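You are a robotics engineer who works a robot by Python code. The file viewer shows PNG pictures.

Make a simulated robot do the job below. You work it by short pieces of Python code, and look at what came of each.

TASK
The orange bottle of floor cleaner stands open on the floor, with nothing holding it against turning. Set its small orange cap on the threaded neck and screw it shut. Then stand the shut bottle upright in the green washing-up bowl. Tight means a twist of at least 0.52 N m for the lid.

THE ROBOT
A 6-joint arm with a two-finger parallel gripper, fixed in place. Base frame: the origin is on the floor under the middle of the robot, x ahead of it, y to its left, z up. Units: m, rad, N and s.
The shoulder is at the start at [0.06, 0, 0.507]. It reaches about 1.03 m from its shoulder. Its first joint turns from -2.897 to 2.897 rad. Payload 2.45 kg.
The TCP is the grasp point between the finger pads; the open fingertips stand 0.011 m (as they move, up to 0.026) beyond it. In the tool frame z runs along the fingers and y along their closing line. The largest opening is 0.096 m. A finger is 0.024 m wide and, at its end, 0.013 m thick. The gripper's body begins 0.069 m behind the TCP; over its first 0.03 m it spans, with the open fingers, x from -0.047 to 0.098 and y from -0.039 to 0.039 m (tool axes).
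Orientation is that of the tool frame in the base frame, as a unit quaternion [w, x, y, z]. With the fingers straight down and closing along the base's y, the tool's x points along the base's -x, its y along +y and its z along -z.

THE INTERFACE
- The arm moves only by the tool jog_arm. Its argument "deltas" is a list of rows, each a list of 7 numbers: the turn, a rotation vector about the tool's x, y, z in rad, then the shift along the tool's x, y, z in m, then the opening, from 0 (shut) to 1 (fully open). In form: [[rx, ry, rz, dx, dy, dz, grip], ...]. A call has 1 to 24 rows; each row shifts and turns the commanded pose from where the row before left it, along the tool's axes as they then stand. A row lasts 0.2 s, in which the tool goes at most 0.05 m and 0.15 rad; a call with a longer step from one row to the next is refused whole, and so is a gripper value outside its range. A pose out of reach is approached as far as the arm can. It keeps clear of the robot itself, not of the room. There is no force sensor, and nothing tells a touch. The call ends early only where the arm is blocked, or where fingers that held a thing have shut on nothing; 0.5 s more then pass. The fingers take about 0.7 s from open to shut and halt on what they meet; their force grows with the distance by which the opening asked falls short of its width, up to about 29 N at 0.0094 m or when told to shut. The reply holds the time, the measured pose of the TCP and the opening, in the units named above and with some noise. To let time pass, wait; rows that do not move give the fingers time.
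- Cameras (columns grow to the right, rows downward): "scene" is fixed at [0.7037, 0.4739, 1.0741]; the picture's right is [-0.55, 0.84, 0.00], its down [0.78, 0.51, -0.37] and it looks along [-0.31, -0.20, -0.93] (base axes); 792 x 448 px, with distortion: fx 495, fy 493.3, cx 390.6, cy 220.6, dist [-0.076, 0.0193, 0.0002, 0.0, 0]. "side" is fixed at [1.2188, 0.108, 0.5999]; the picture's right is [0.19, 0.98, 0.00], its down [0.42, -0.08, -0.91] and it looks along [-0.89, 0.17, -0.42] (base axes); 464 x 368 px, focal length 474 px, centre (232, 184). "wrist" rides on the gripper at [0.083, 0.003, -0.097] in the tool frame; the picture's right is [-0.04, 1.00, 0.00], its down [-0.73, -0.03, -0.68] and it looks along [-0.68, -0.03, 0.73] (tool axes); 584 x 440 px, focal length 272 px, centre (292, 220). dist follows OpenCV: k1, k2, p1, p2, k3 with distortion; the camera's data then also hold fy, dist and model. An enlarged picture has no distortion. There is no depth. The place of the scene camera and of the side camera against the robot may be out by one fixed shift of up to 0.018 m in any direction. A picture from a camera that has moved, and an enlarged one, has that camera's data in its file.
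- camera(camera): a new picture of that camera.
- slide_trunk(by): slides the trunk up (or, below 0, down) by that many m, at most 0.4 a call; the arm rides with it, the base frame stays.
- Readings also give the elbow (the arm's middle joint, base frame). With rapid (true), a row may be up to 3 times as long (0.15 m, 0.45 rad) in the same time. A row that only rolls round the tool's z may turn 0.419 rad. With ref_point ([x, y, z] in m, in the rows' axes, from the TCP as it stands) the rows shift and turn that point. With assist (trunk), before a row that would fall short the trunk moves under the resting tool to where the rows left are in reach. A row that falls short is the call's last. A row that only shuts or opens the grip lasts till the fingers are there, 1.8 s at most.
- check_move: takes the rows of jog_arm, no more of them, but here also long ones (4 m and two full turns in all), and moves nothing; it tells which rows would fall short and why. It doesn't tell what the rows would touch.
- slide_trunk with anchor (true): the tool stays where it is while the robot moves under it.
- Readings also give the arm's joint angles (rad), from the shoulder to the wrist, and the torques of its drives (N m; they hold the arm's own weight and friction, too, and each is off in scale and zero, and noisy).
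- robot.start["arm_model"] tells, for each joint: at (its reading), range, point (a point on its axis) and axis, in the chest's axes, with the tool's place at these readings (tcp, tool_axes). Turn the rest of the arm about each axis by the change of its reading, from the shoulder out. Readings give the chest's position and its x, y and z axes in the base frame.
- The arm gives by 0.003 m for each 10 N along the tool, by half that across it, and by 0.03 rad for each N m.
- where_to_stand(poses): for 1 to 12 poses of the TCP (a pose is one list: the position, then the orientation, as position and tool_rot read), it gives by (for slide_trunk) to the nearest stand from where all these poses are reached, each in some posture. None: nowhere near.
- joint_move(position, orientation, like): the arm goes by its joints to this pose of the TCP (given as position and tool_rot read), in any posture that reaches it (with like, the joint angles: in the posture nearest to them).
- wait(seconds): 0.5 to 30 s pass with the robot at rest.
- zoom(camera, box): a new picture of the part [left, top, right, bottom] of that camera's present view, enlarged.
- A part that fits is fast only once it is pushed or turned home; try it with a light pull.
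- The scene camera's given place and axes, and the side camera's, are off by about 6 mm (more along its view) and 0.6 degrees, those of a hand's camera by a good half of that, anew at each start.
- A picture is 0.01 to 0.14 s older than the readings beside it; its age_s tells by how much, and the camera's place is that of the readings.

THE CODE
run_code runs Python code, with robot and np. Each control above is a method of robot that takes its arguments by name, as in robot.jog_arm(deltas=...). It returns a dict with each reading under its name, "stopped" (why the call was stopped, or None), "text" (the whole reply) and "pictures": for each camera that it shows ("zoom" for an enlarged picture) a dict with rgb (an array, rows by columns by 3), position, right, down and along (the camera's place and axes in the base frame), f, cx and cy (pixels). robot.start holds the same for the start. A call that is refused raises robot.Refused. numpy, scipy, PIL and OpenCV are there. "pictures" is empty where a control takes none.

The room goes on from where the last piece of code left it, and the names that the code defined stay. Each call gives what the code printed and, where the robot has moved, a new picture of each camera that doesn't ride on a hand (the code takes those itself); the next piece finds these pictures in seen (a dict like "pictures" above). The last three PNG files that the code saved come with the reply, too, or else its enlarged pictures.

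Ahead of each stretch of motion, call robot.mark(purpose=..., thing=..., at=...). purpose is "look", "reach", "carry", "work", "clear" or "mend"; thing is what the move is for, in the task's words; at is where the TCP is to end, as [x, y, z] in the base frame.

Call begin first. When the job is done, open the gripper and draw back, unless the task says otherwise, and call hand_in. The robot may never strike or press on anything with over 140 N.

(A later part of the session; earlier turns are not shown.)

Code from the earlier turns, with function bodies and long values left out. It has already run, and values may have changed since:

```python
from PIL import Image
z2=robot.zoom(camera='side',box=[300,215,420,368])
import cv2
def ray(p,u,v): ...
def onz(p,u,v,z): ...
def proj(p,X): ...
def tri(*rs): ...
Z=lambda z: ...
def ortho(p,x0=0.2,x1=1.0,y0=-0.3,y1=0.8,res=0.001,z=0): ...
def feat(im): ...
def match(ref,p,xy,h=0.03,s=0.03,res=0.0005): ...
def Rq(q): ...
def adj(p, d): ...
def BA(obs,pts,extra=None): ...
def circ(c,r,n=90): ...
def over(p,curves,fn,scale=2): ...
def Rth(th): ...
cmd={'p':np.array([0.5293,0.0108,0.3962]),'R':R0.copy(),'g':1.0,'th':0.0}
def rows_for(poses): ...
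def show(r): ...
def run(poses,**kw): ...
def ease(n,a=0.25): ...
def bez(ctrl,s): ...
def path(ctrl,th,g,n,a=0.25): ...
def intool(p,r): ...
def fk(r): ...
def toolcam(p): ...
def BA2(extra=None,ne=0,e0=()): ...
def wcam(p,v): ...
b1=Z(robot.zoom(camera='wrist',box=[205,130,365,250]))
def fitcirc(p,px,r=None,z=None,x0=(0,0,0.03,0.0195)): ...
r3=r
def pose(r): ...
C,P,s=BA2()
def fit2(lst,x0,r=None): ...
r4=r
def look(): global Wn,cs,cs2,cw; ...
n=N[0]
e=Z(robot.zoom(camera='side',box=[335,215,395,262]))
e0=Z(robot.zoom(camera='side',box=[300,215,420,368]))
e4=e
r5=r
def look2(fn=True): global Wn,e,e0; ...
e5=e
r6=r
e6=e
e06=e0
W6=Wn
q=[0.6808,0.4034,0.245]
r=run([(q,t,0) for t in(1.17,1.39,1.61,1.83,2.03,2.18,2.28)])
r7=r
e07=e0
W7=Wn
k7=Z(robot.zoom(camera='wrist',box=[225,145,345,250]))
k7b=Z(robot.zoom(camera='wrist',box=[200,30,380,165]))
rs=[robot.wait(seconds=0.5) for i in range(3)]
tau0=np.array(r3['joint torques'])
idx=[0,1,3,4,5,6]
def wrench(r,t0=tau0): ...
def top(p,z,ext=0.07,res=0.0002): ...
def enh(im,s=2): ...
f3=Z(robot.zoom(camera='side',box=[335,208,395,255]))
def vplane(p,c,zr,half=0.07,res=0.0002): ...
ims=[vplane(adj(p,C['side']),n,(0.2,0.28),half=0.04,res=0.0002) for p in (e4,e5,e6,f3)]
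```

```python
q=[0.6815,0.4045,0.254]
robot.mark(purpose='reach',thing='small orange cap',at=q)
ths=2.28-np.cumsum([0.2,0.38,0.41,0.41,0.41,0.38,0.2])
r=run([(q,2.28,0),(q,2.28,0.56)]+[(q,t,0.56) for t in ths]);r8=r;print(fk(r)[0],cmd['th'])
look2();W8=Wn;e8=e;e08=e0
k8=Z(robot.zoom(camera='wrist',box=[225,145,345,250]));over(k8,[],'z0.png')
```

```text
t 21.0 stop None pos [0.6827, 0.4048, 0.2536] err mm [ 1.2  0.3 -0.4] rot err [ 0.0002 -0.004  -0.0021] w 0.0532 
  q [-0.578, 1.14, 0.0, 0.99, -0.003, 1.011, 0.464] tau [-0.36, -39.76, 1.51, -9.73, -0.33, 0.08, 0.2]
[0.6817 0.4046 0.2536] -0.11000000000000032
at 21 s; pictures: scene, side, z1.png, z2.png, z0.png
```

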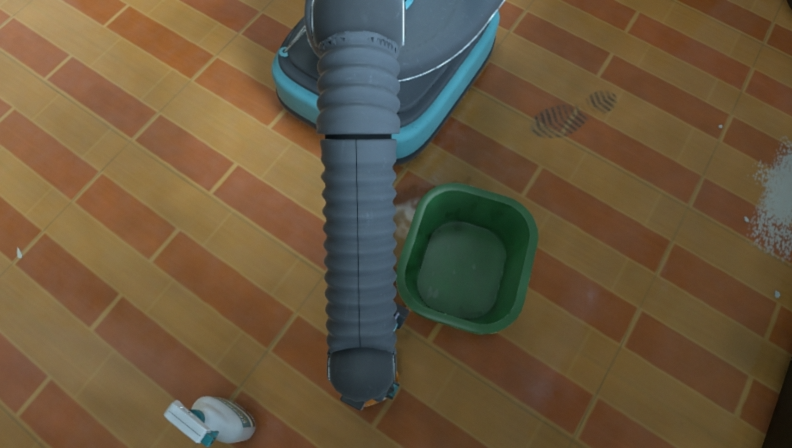

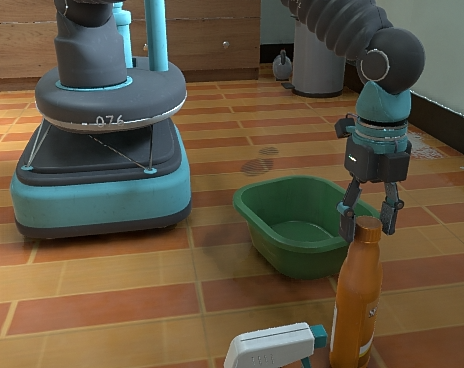

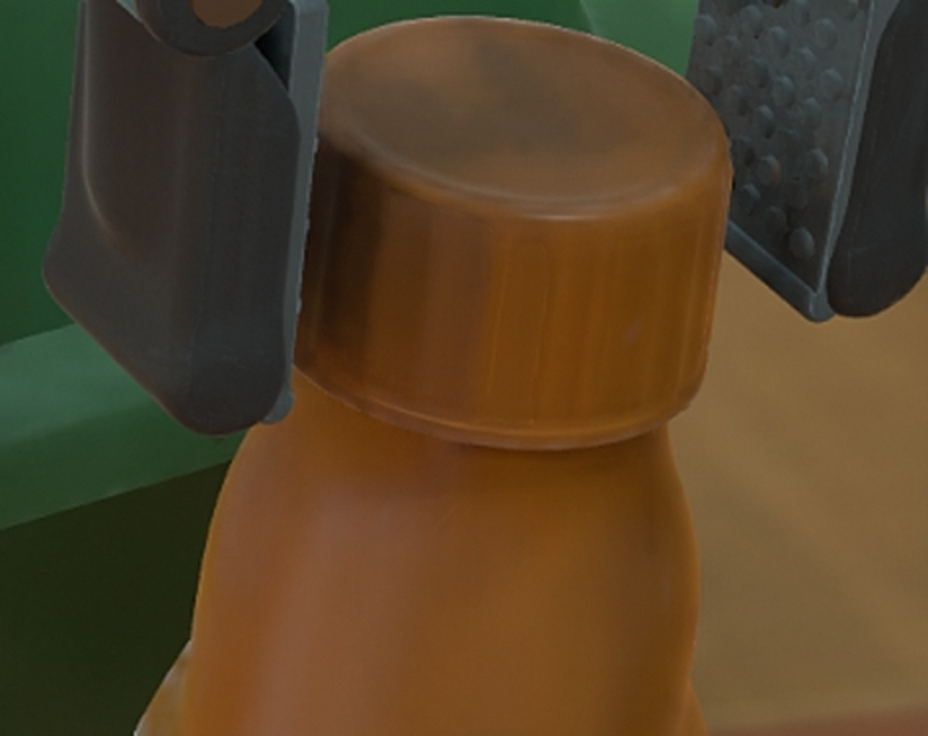

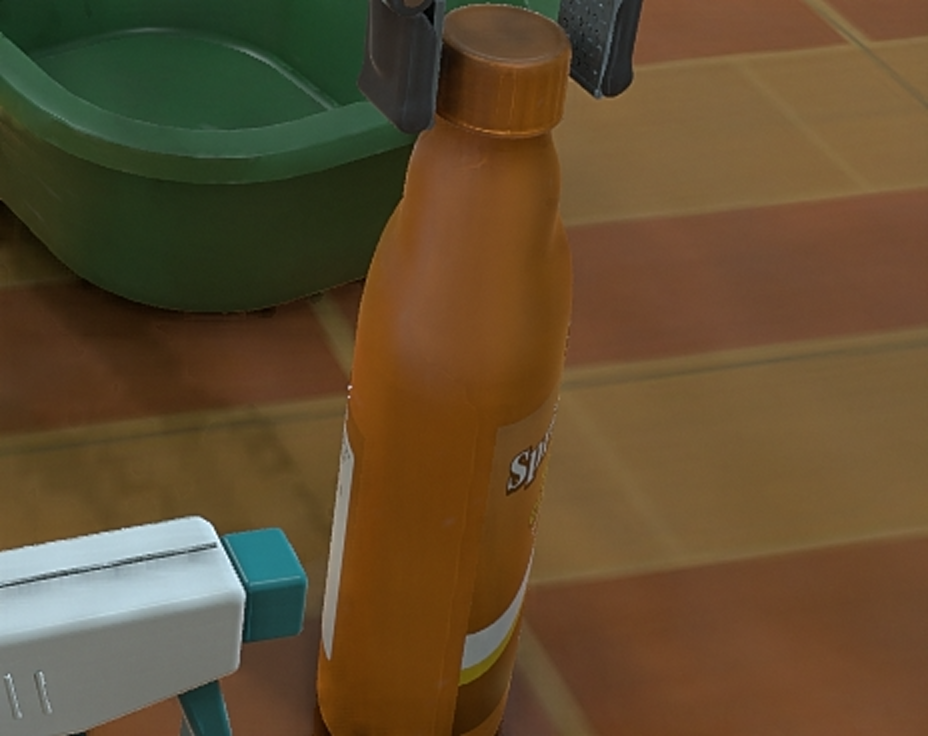

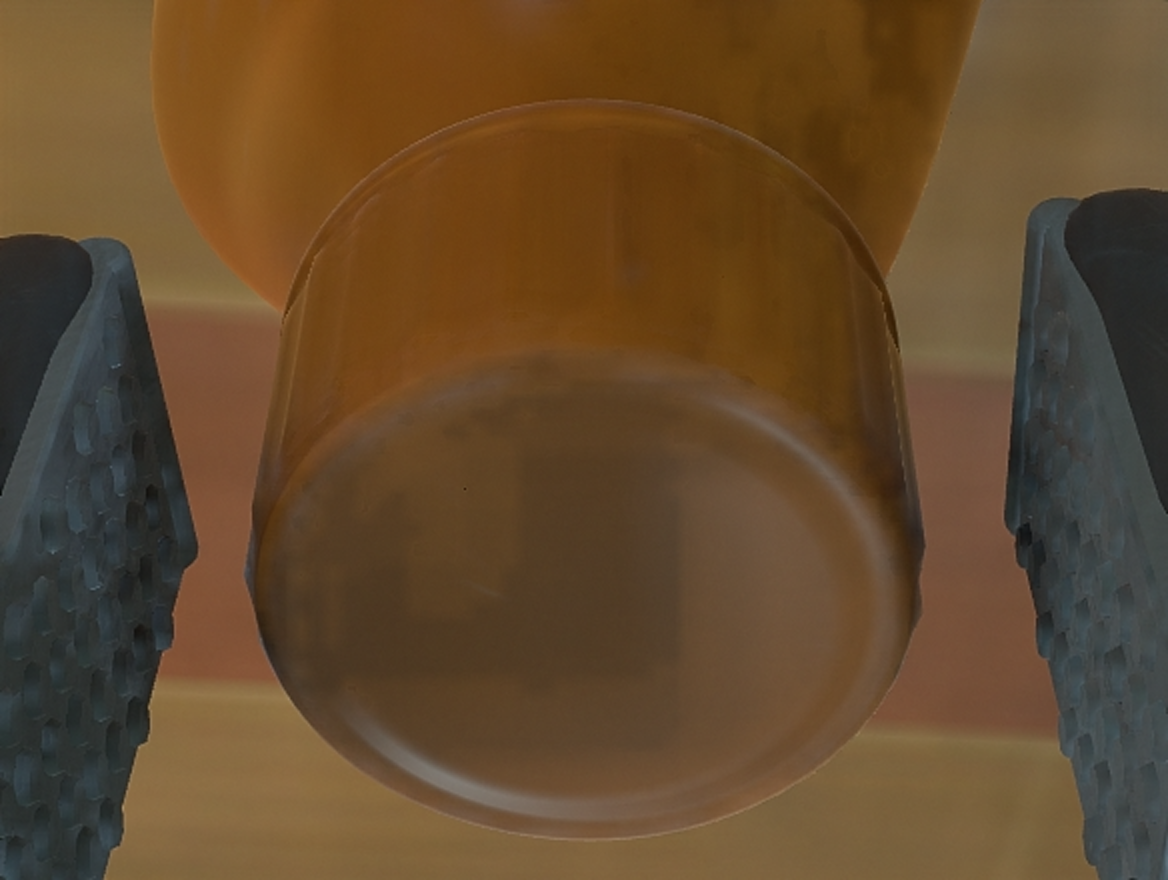

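```python
T8=adj(toolcam(k8),C['wrist'])
bot8=np.array([(595,98),(450,127),(740,128),(350,194),(840,207),(292,292),(892,296)])/2
bot7=np.array([(590,73),(450,101),(740,105),(345,173),(845,192),(293,260),(890,275)])/2
for b in(bot7,bot8): print(fitcirc(T8,b,r=0.0195),fitcirc(T8,b,z=0.0245))
sb8=np.array([(320,385),(400,424),(550,450),(640,440),(695,400)])/2
print(fit2([(wcam(k8,pose(r8)),bot8),(adj(e8,C['side']),sb8)],[0.68,0.40,0.23,0.02]),pose(r8)[0])
for x in (r7,rs[0],r8): print(x['chest position'],x['chest axes'],x['elbow'])
over(W8,[],'z0.png')
```

```text
(array([0.001 , 0.0002, 0.0253, 0.0195]), np.float64(0.0001352300539137312)) (array([0.0016, 0.0002, 0.0256, 0.0194]), np.float64(0.00013383473195702558))
(array([0.0001, 0.0003, 0.024 , 0.0195]), np.float64(0.0001571182605593531)) (array([-0.0002,  0.0002,  0.03  ,  0.0196]), np.float64(0.0001572036467067106))
(array([0.6837, 0.4055, 0.2293, 0.0205]), np.float64(0.0009281493559786559)) [0.6822 0.4047 0.2536]
[-0.0001, -0.0002, 0.5075] [[1.0, 0.0, 0.0008], [0.0, 1.0, 0.0003], [-0.0008, -0.0003, 1.0]] [0.3888, 0.218, 0.6438]
[-0.0001, -0.0002, 0.5075] [[1.0, 0.0, 0.0007], [0.0, 1.0, 0.0002], [-0.0007, -0.0002, 1.0]] [0.3912, 0.215, 0.6461]
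[0.0003, 0.0001, 0.5074] [[1.0, 0.0, -0.0001], [0.0, 1.0, -0.0003], [0.0001, 0.0003, 1.0]] [0.3914, 0.2159, 0.6439]
at 21 s; pictures: z0.png
```

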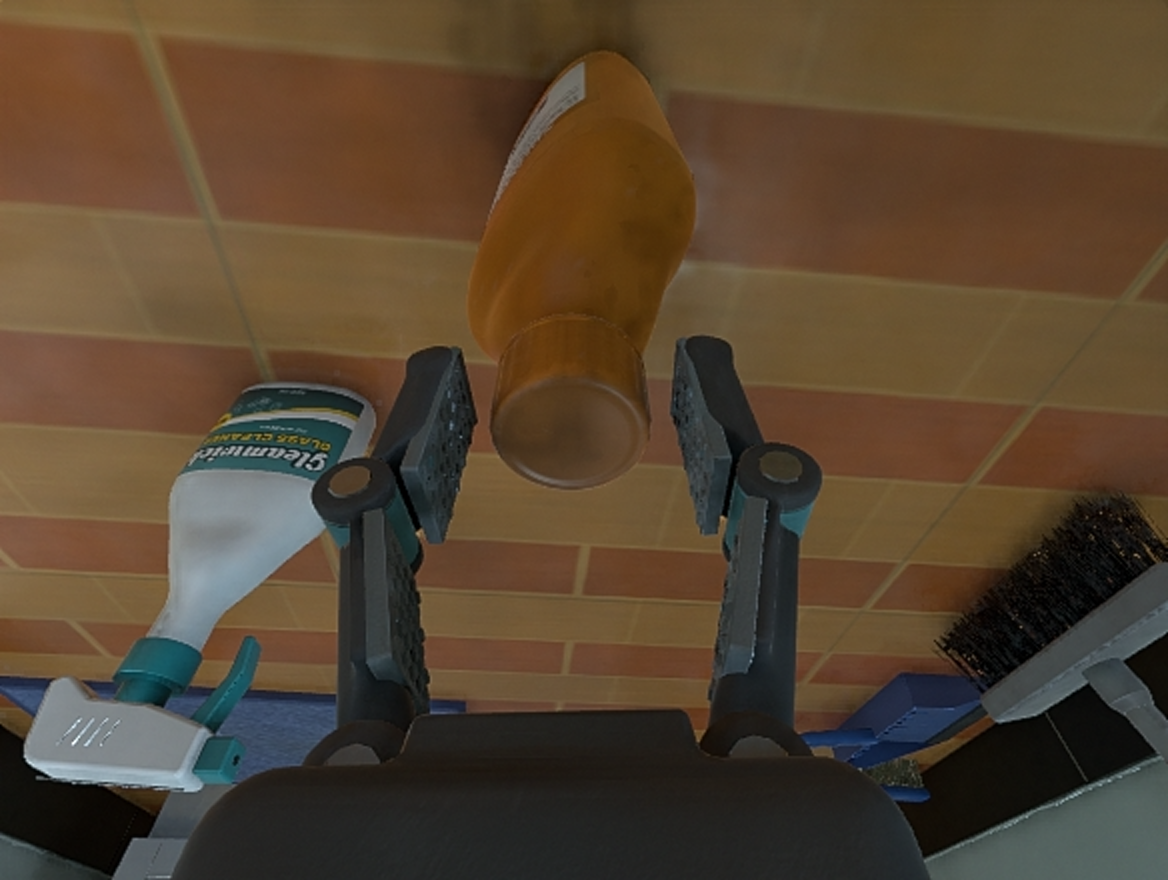

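```python
q0=[0.6815,0.4045,0.254];q=[0.6810,0.4041,0.2405]
robot.mark(purpose='work',thing='small orange cap',at=q)
r=run([(q0,-0.11,0)]+[(np.array(q0)+(np.array(q)-q0)*s,-0.11,0) for s in(0.5,1)]);r9=r
k9=Z(robot.zoom(camera='wrist',box=[225,145,345,250]));look2();W9=Wn;e9=e;e09=e0
r=run([(q,t,0) for t in(-0.01,0.09)]);r10=r
look2();W10=Wn;e10=e;e010=e0
k10=Z(robot.zoom(camera='wrist',box=[225,145,345,250]))
print(wrench(r9),wrench(r10))
Image.fromarray(np.vstack([np.hstack([p['rgb'] for p in(k8,k9,k10)]),np.hstack([p['rgb'] for p in(W8,W9,W10)])])).save('z0.png')
```

```text
t 22.3 stop None pos [0.6833, 0.4056, 0.2517] err mm [ 2.3  1.5 11.2] rot err [ 0.0022 -0.0039 -0.0041] w 0.0396 
  q [-0.579, 1.15, 0.0, 0.974, -0.007, 1.018, 0.469] tau [-0.89, -20.97, 1.47, -2.96, -0.34, -1.02, 0.18]
t 23.1 stop None pos [0.6851, 0.4059, 0.2549] err mm [ 4.1  1.8 14.4] rot err [-0.0024 -0.0099 -0.01  ] w 0.0396 
  q [-0.579, 1.147, 0.0, 0.979, -0.005, 1.007, 0.66] tau [-0.31, -20.82, 1.07, -2.06, -0.25, 0.21, 0.32]
[  8.1906   5.8321 -28.1074  -0.598    0.8261  -0.0211] [  7.4977   4.6829 -26.621   -0.964    1.672   -0.1623]
at 23 s; pictures: scene, side, z1.png, z2.png, z0.png
```

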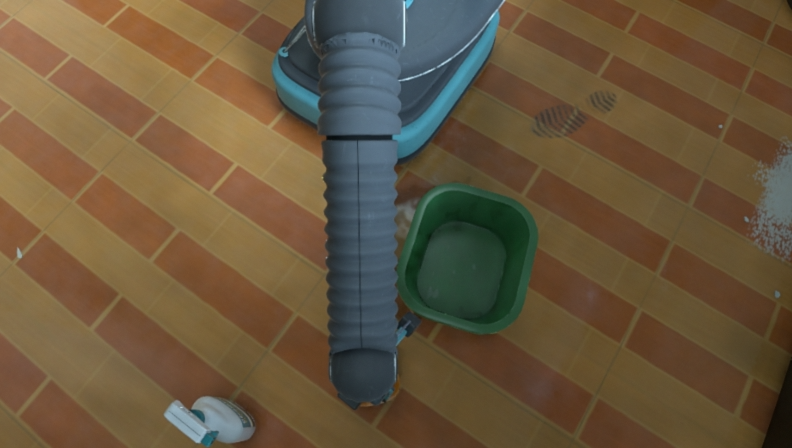

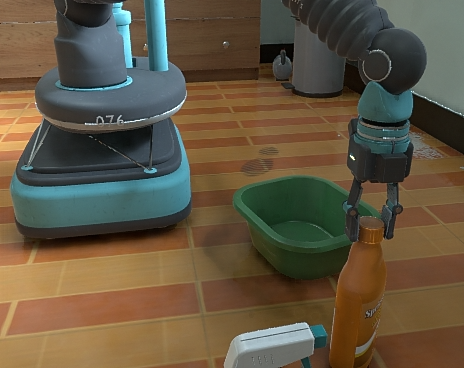

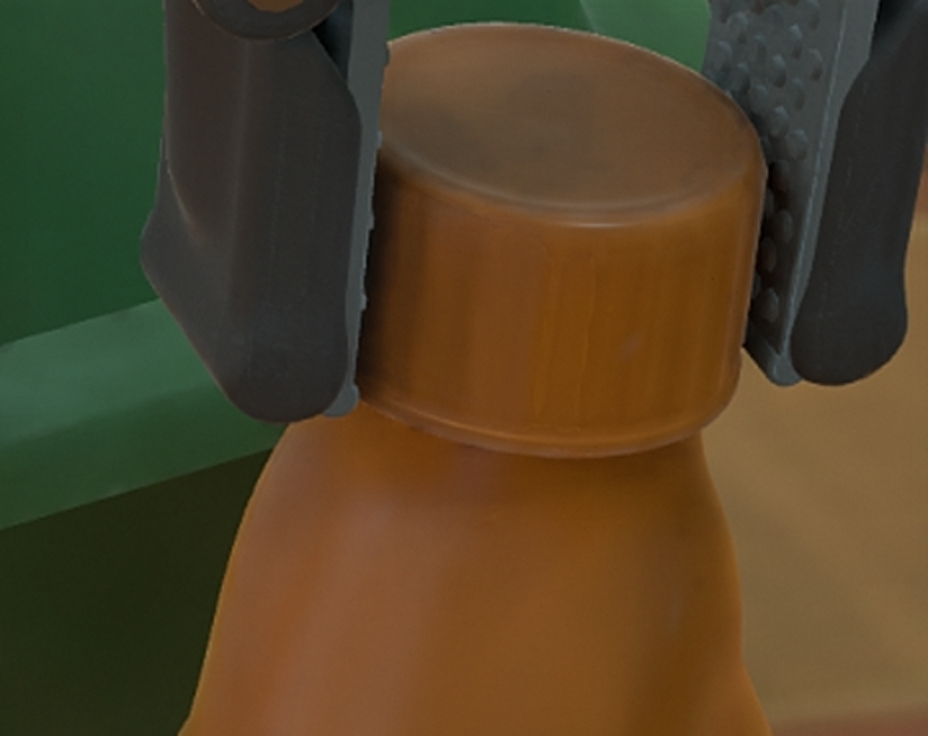

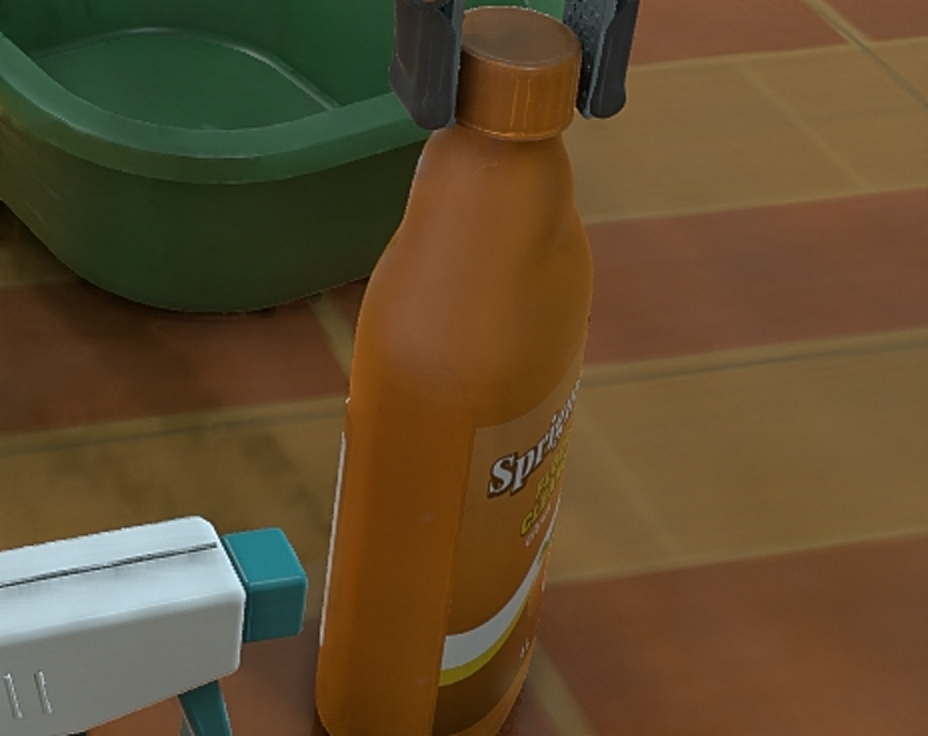

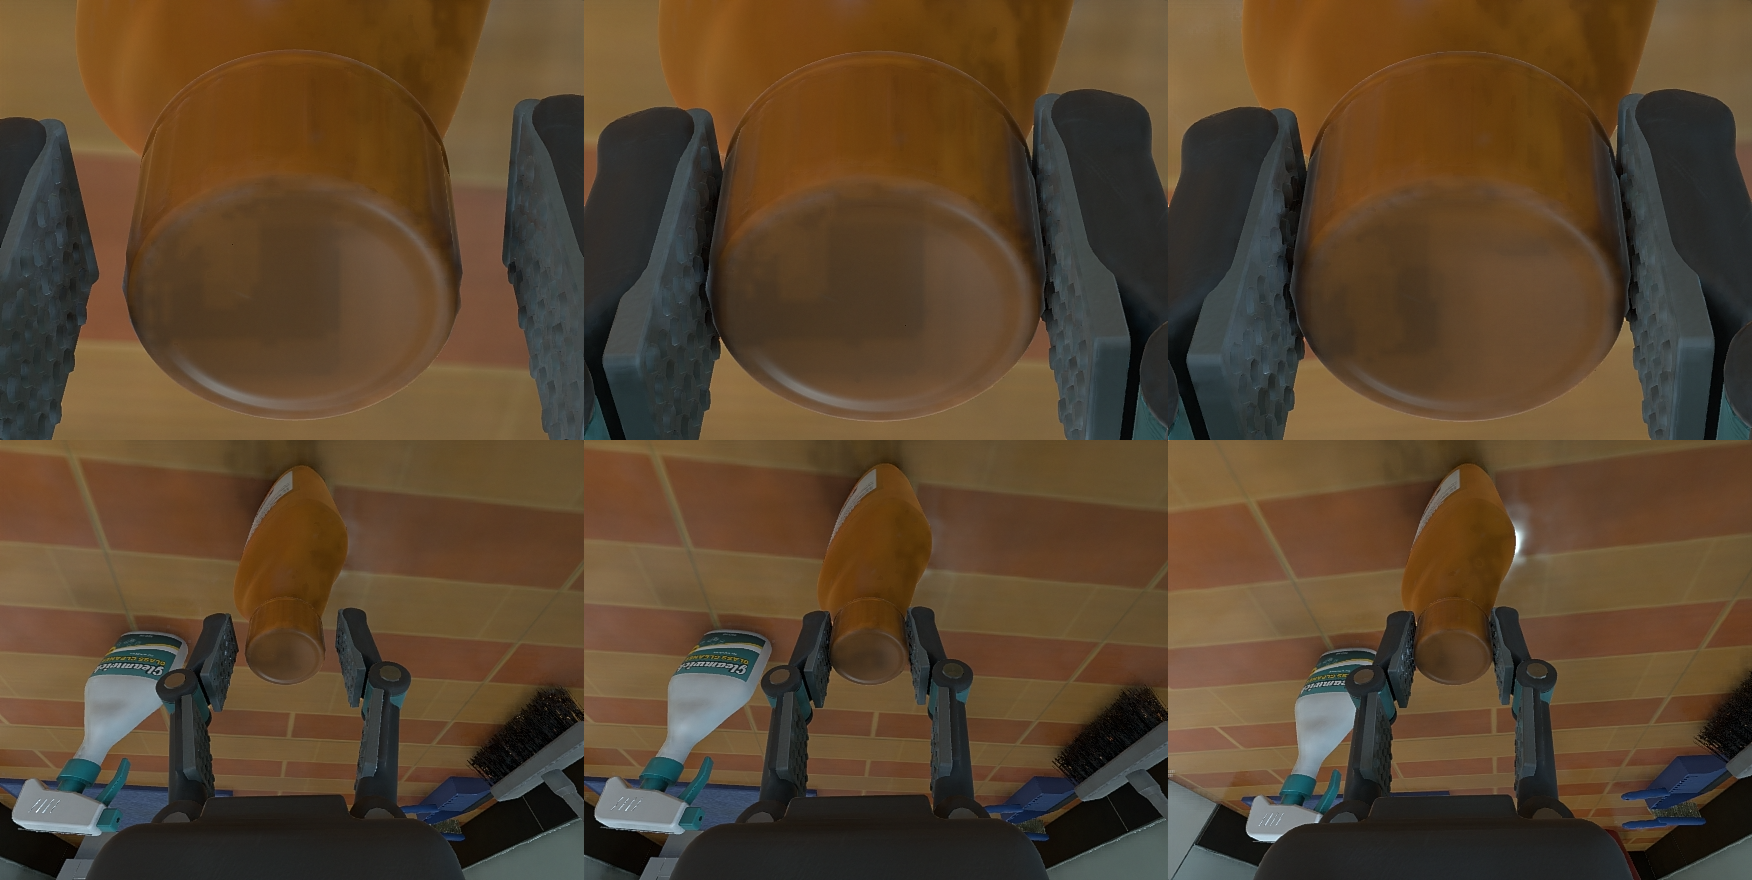

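```python
def gray(p): return cv2.cvtColor(p['rgb'],cv2.COLOR_RGB2GRAY).astype(np.float32)
def ana(a,b,s=2,box=None):
    A=gray(a);B=gray(b);B*=A.mean()/B.mean();im=np.clip(np.dstack([A,B,B])*1.8,0,255).astype(np.uint8)
    if box: im=im[box[1]:box[3],box[0]:box[2]]
    return cv2.resize(im,None,fx=s,fy=s,interpolation=cv2.INTER_CUBIC)
Image.fromarray(ana(k9,k10)).save('z0.png')
Image.fromarray(np.hstack([ana(W8,W9,5,[220,10,370,180]),ana(W9,W10,5,[220,10,370,180])])).save('z1.png')
Image.fromarray(np.hstack([vplane(adj(p,C['side']),n,(-0.01,0.27),res=0.0003) for p in (e08,e09,e010)])).save('z2.png')
m10=Z(robot.zoom(camera='wrist',box=[240,20,350,103]))
print(robot.check_move(deltas=[[0,0,0.8,0,0,0,0]])['text'])
```

```text
every row is in reach
at 23 s; pictures: scene, side, z0.png, z1.png, z2.png
```

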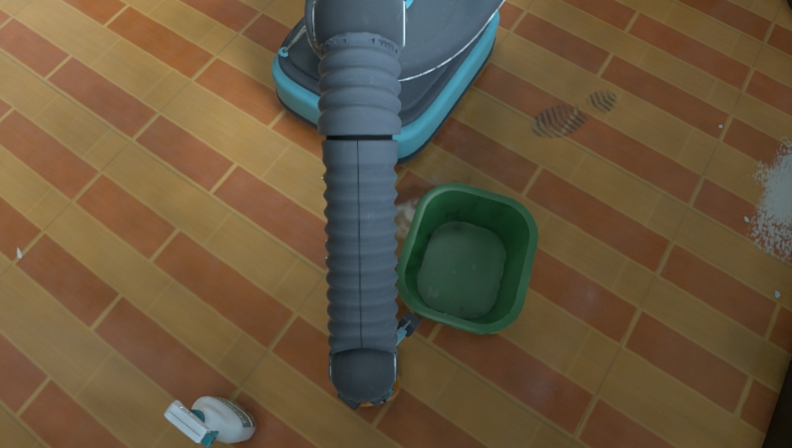

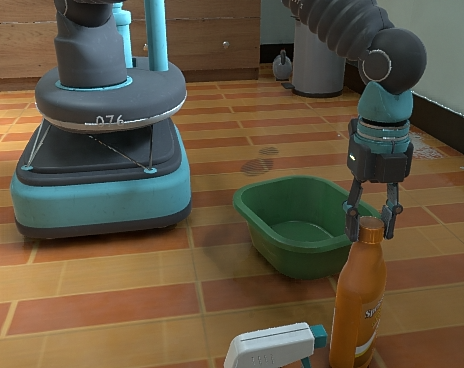

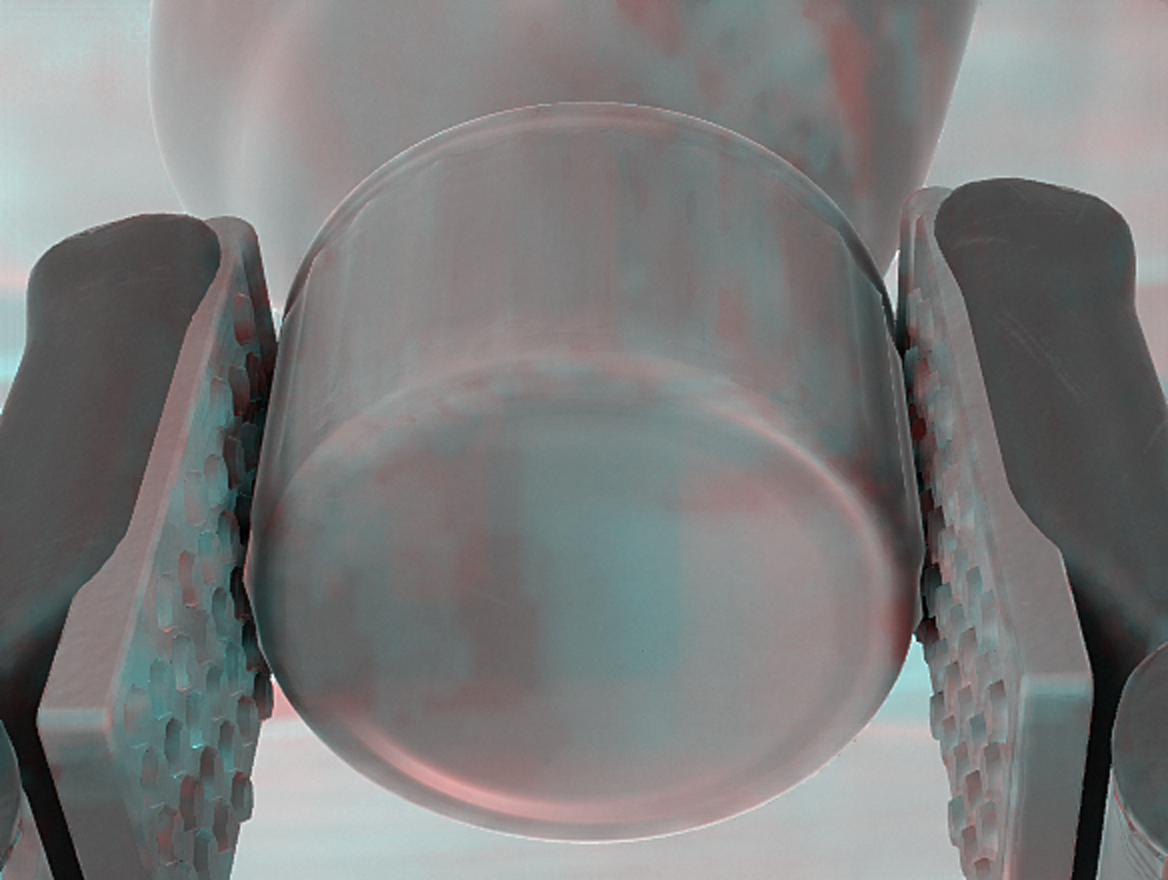

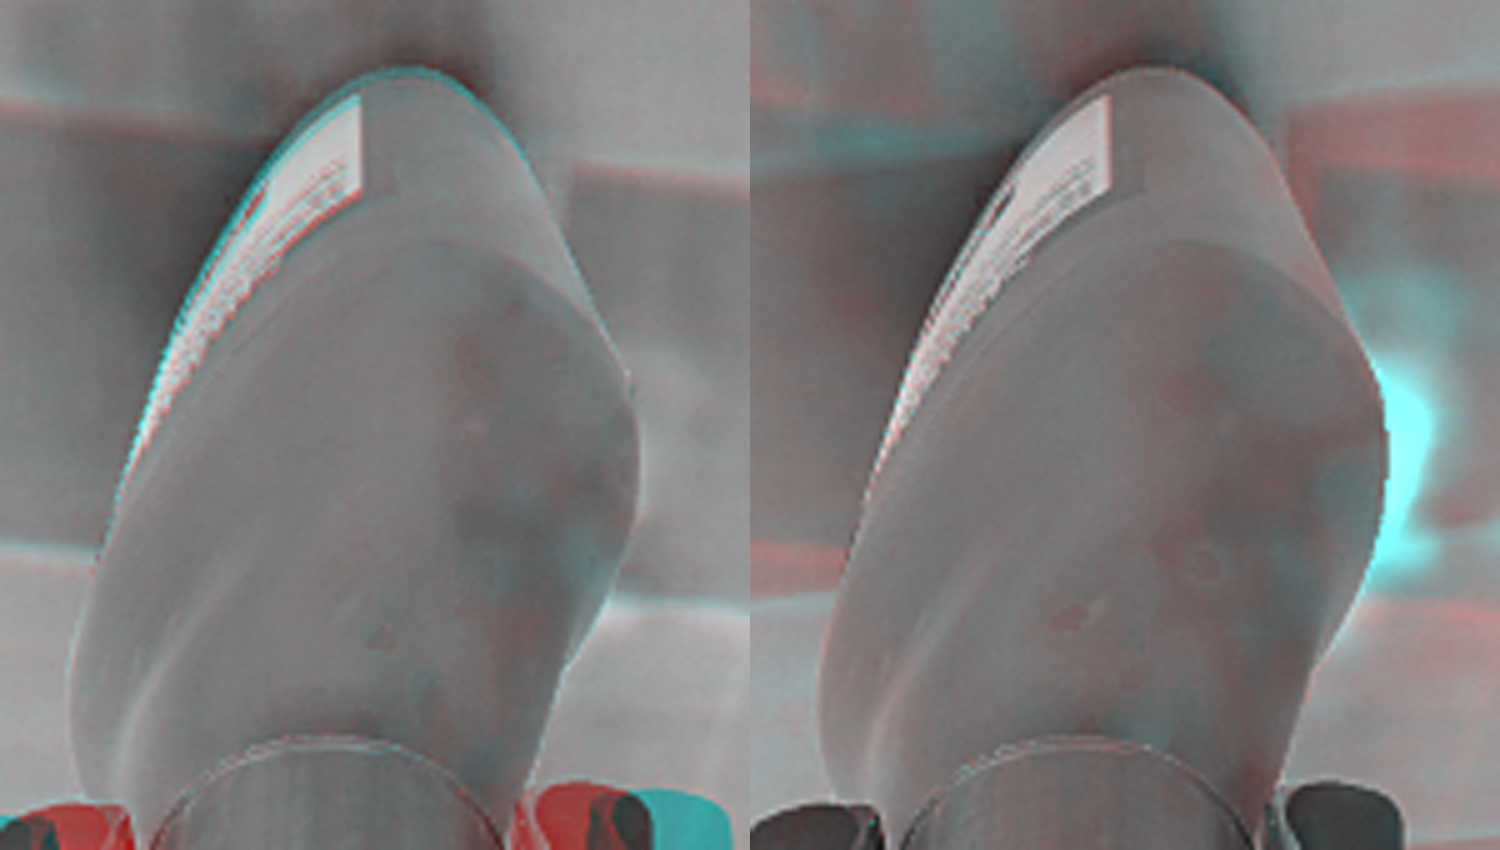

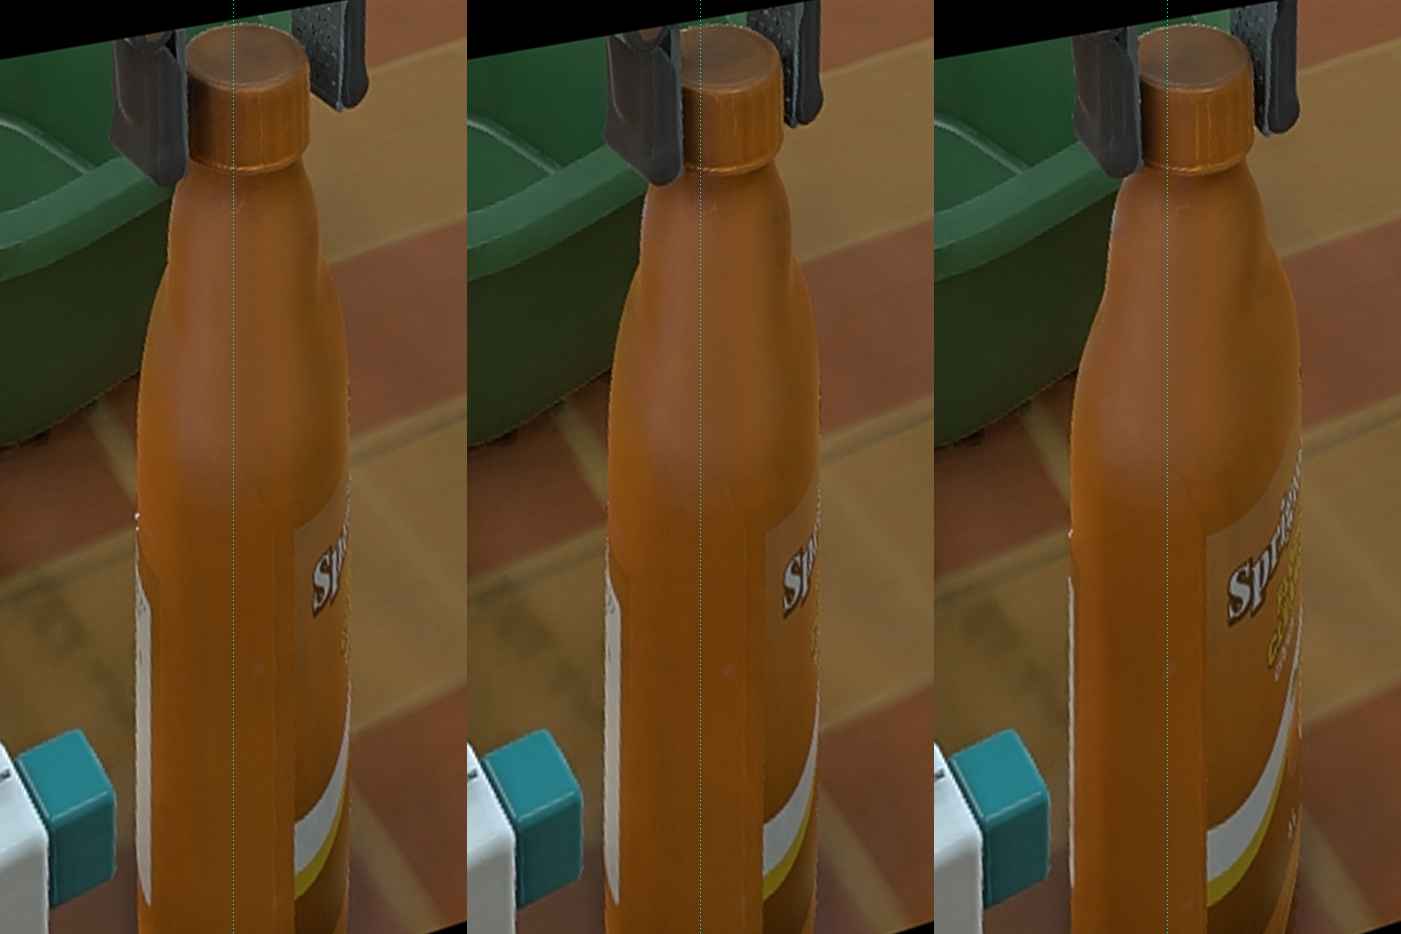

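```python
rad=np.array([np.cos(0.578),np.sin(0.578),0])
def press_twist(dz,nramp,dth,tail):
    q0=cmd['p'].copy();q1=q0-np.array([0,0,dz])-rad*0.42*dz;th=cmd['th'];pl=[]
    robot.mark(purpose='work',thing='small orange cap',at=[float(v) for v in q1])
    for i in range(nramp):
        th+=dth;pl.append((q0+(q1-q0)*(i+1)/nramp,th,0))
    for d in tail:
        th+=d;pl.append((q1,th,0))
    r=run(pl);print(wrench(r),fk(r)[0],'q7 lag',cmd['th']-r['joint angles'][0]-r['joint angles'][6]);return r
def snap():
    return dict(k=Z(robot.zoom(camera='wrist',box=[225,145,345,250])),m=Z(robot.zoom(camera='wrist',box=[240,20,350,103])),W=robot.camera(camera='wrist')['pictures']['wrist'],
      e=Z(robot.zoom(camera='side',box=[335,215,395,262])),e0=Z(robot.zoom(camera='side',box=[300,215,420,368])))
s10=dict(k=k10,m=m10,W=W10,e=e10,e0=e010)
def cmp(a,b):
    Image.fromarray(ana(a['k'],b['k'])).save('z0.png');Image.fromarray(ana(a['m'],b['m'])).save('z1.png')
    Image.fromarray(cv2.resize(np.hstack([b['e']['rgb'],b['e0']['rgb']]),None,fx=1.6,fy=1.6,interpolation=cv2.INTER_CUBIC)).save('z2.png')
r11=press_twist(0.0072,2,0.08,[0.12,0.12]);s11=snap();cmp(s10,s11)
```

```text
t 24.2 stop None pos [0.6826, 0.4052, 0.249] err mm [ 4.1  2.8 15.7] rot err [-0.0155 -0.0126 -0.0054] w 0.0393 
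  q [-0.579, 1.138, 0.0, 1.009, -0.005, 0.977, 1.066] tau [-0.62, -13.45, 1.87, 1.61, -0.27, 0.86, 0.3]
[  7.4128   5.0992 -35.9518  -1.3814   2.1098  -0.1456] [0.6816 0.4042 0.2488] q7 lag 0.0029999999999998916
at 24 s; pictures: scene, side, z0.png, z1.png, z2.png
```

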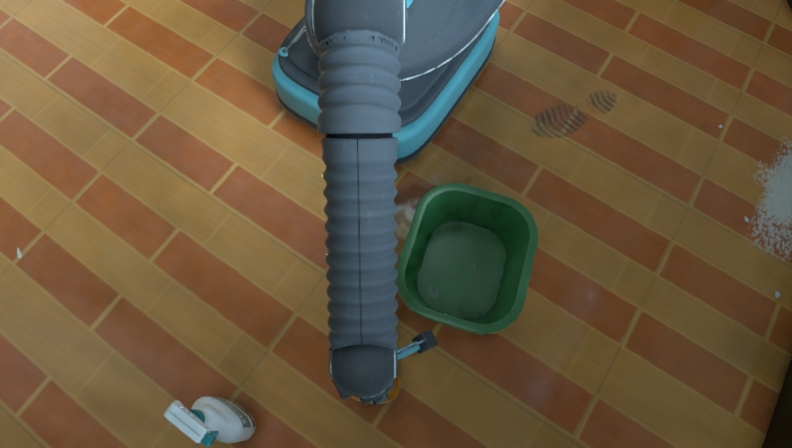

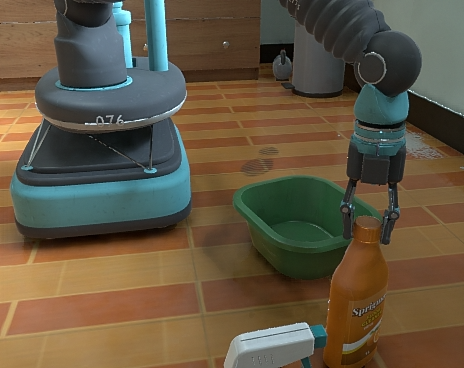

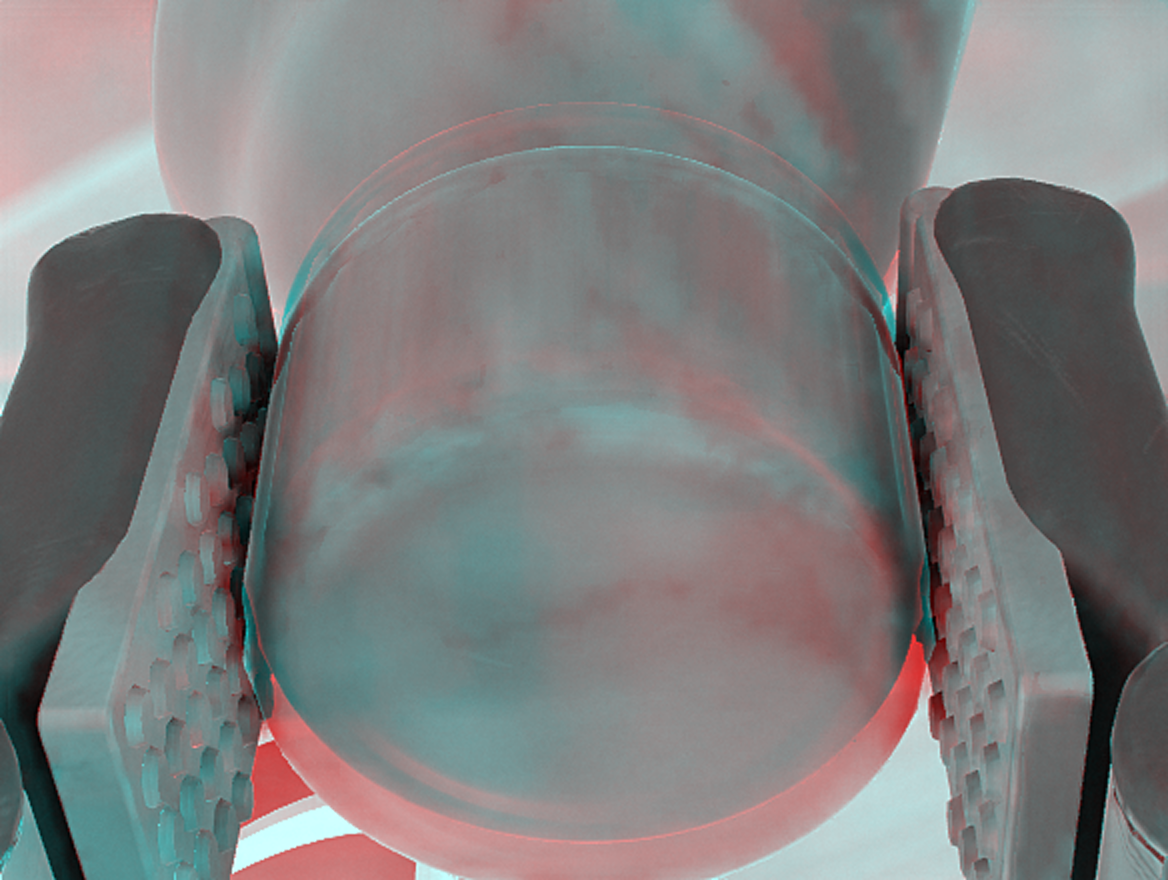

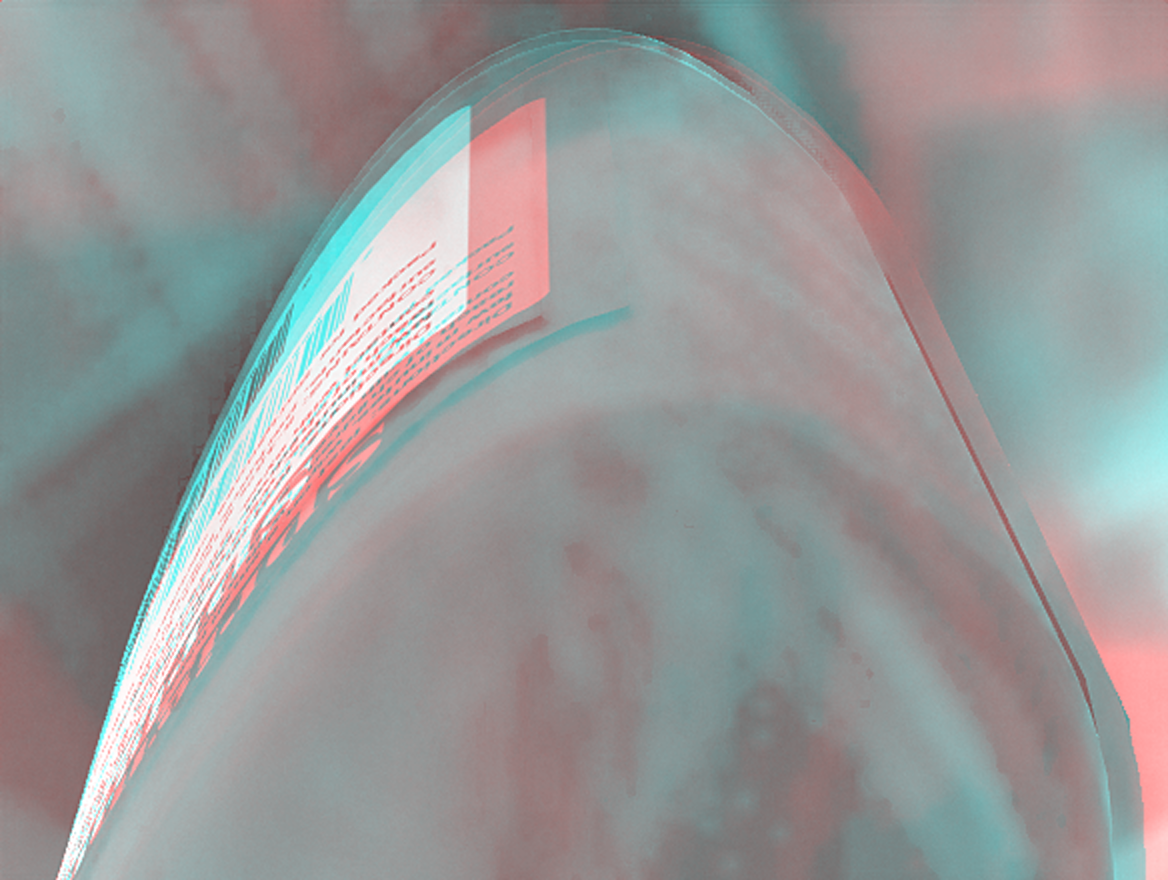

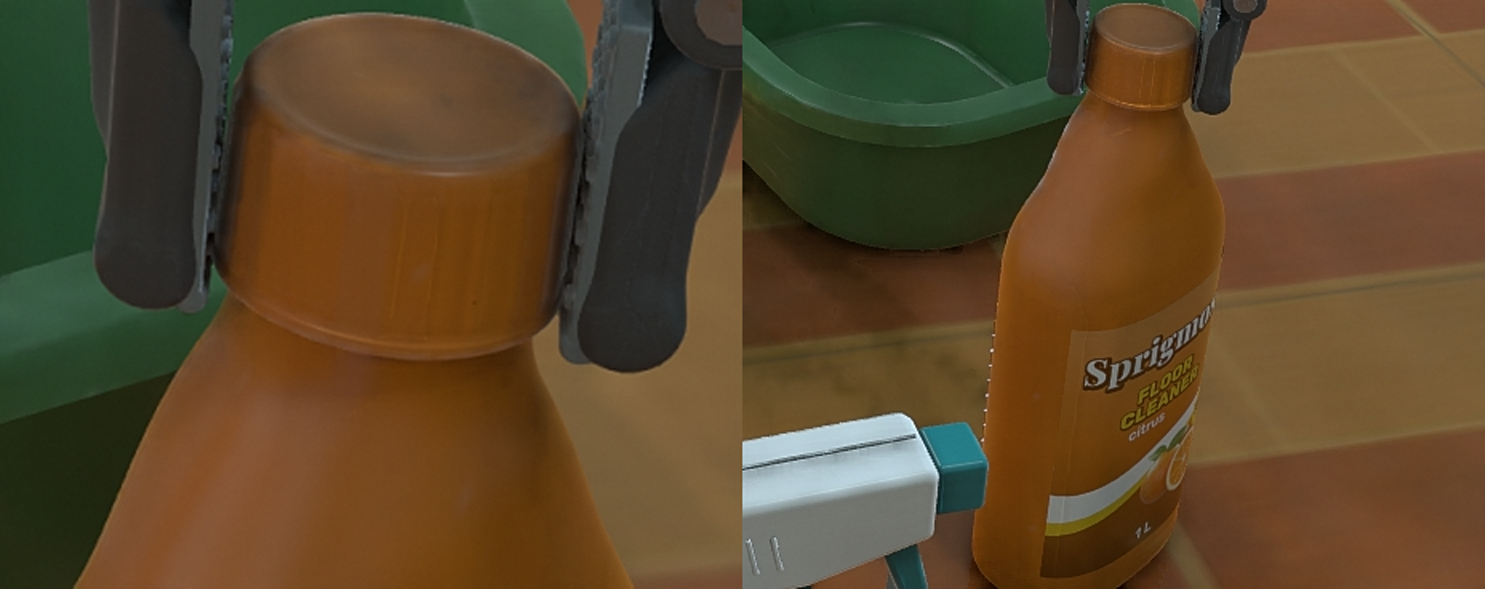

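```python
def unwrap(p,c,r,zr,ar,res=0.00005):
    A,Zz=np.meshgrid(np.arange(ar[0],ar[1],res/r),np.arange(zr[1],zr[0],-res))
    X=np.c_[c[0]+r*np.cos(A.ravel()),c[1]+r*np.sin(A.ravel()),Zz.ravel()]
    uv=proj(p,X).astype(np.float32)
    return cv2.remap(p['rgb'],uv[:,0].reshape(A.shape),uv[:,1].reshape(A.shape),cv2.INTER_CUBIC)
def enhb(im,k=14):
    g=im[...,2].astype(np.float32)+im[...,1]*0.5;d=cv2.GaussianBlur(g,(0,0),1.2)-cv2.GaussianBlur(g,(0,0),12)
    return np.clip(128+d*k,0,255).astype(np.uint8)
ims=[vplane(adj(p,C['side']),n,(0.215,0.27),half=0.03,res=0.0001) for p in (e9,e10,s11['e'])]
Image.fromarray(np.vstack([np.hstack(ims),np.dstack([np.hstack([enhb(i,8) for i in ims])]*3)])).save('z0.png')
Image.fromarray(np.hstack([vplane(adj(p,C['side']),n,(-0.01,0.27),res=0.00025) for p in (e09,e010,s11['e0'])])).save('z1.png')
Image.fromarray(cv2.resize(np.hstack([enhb(p['rgb'],10) for p in(k10,s11['k'])]),None,fx=1.5,fy=1.5,interpolation=cv2.INTER_CUBIC)).save('z2.png')
```

```text
at 24 s; pictures: z0.png, z1.png, z2.png
```

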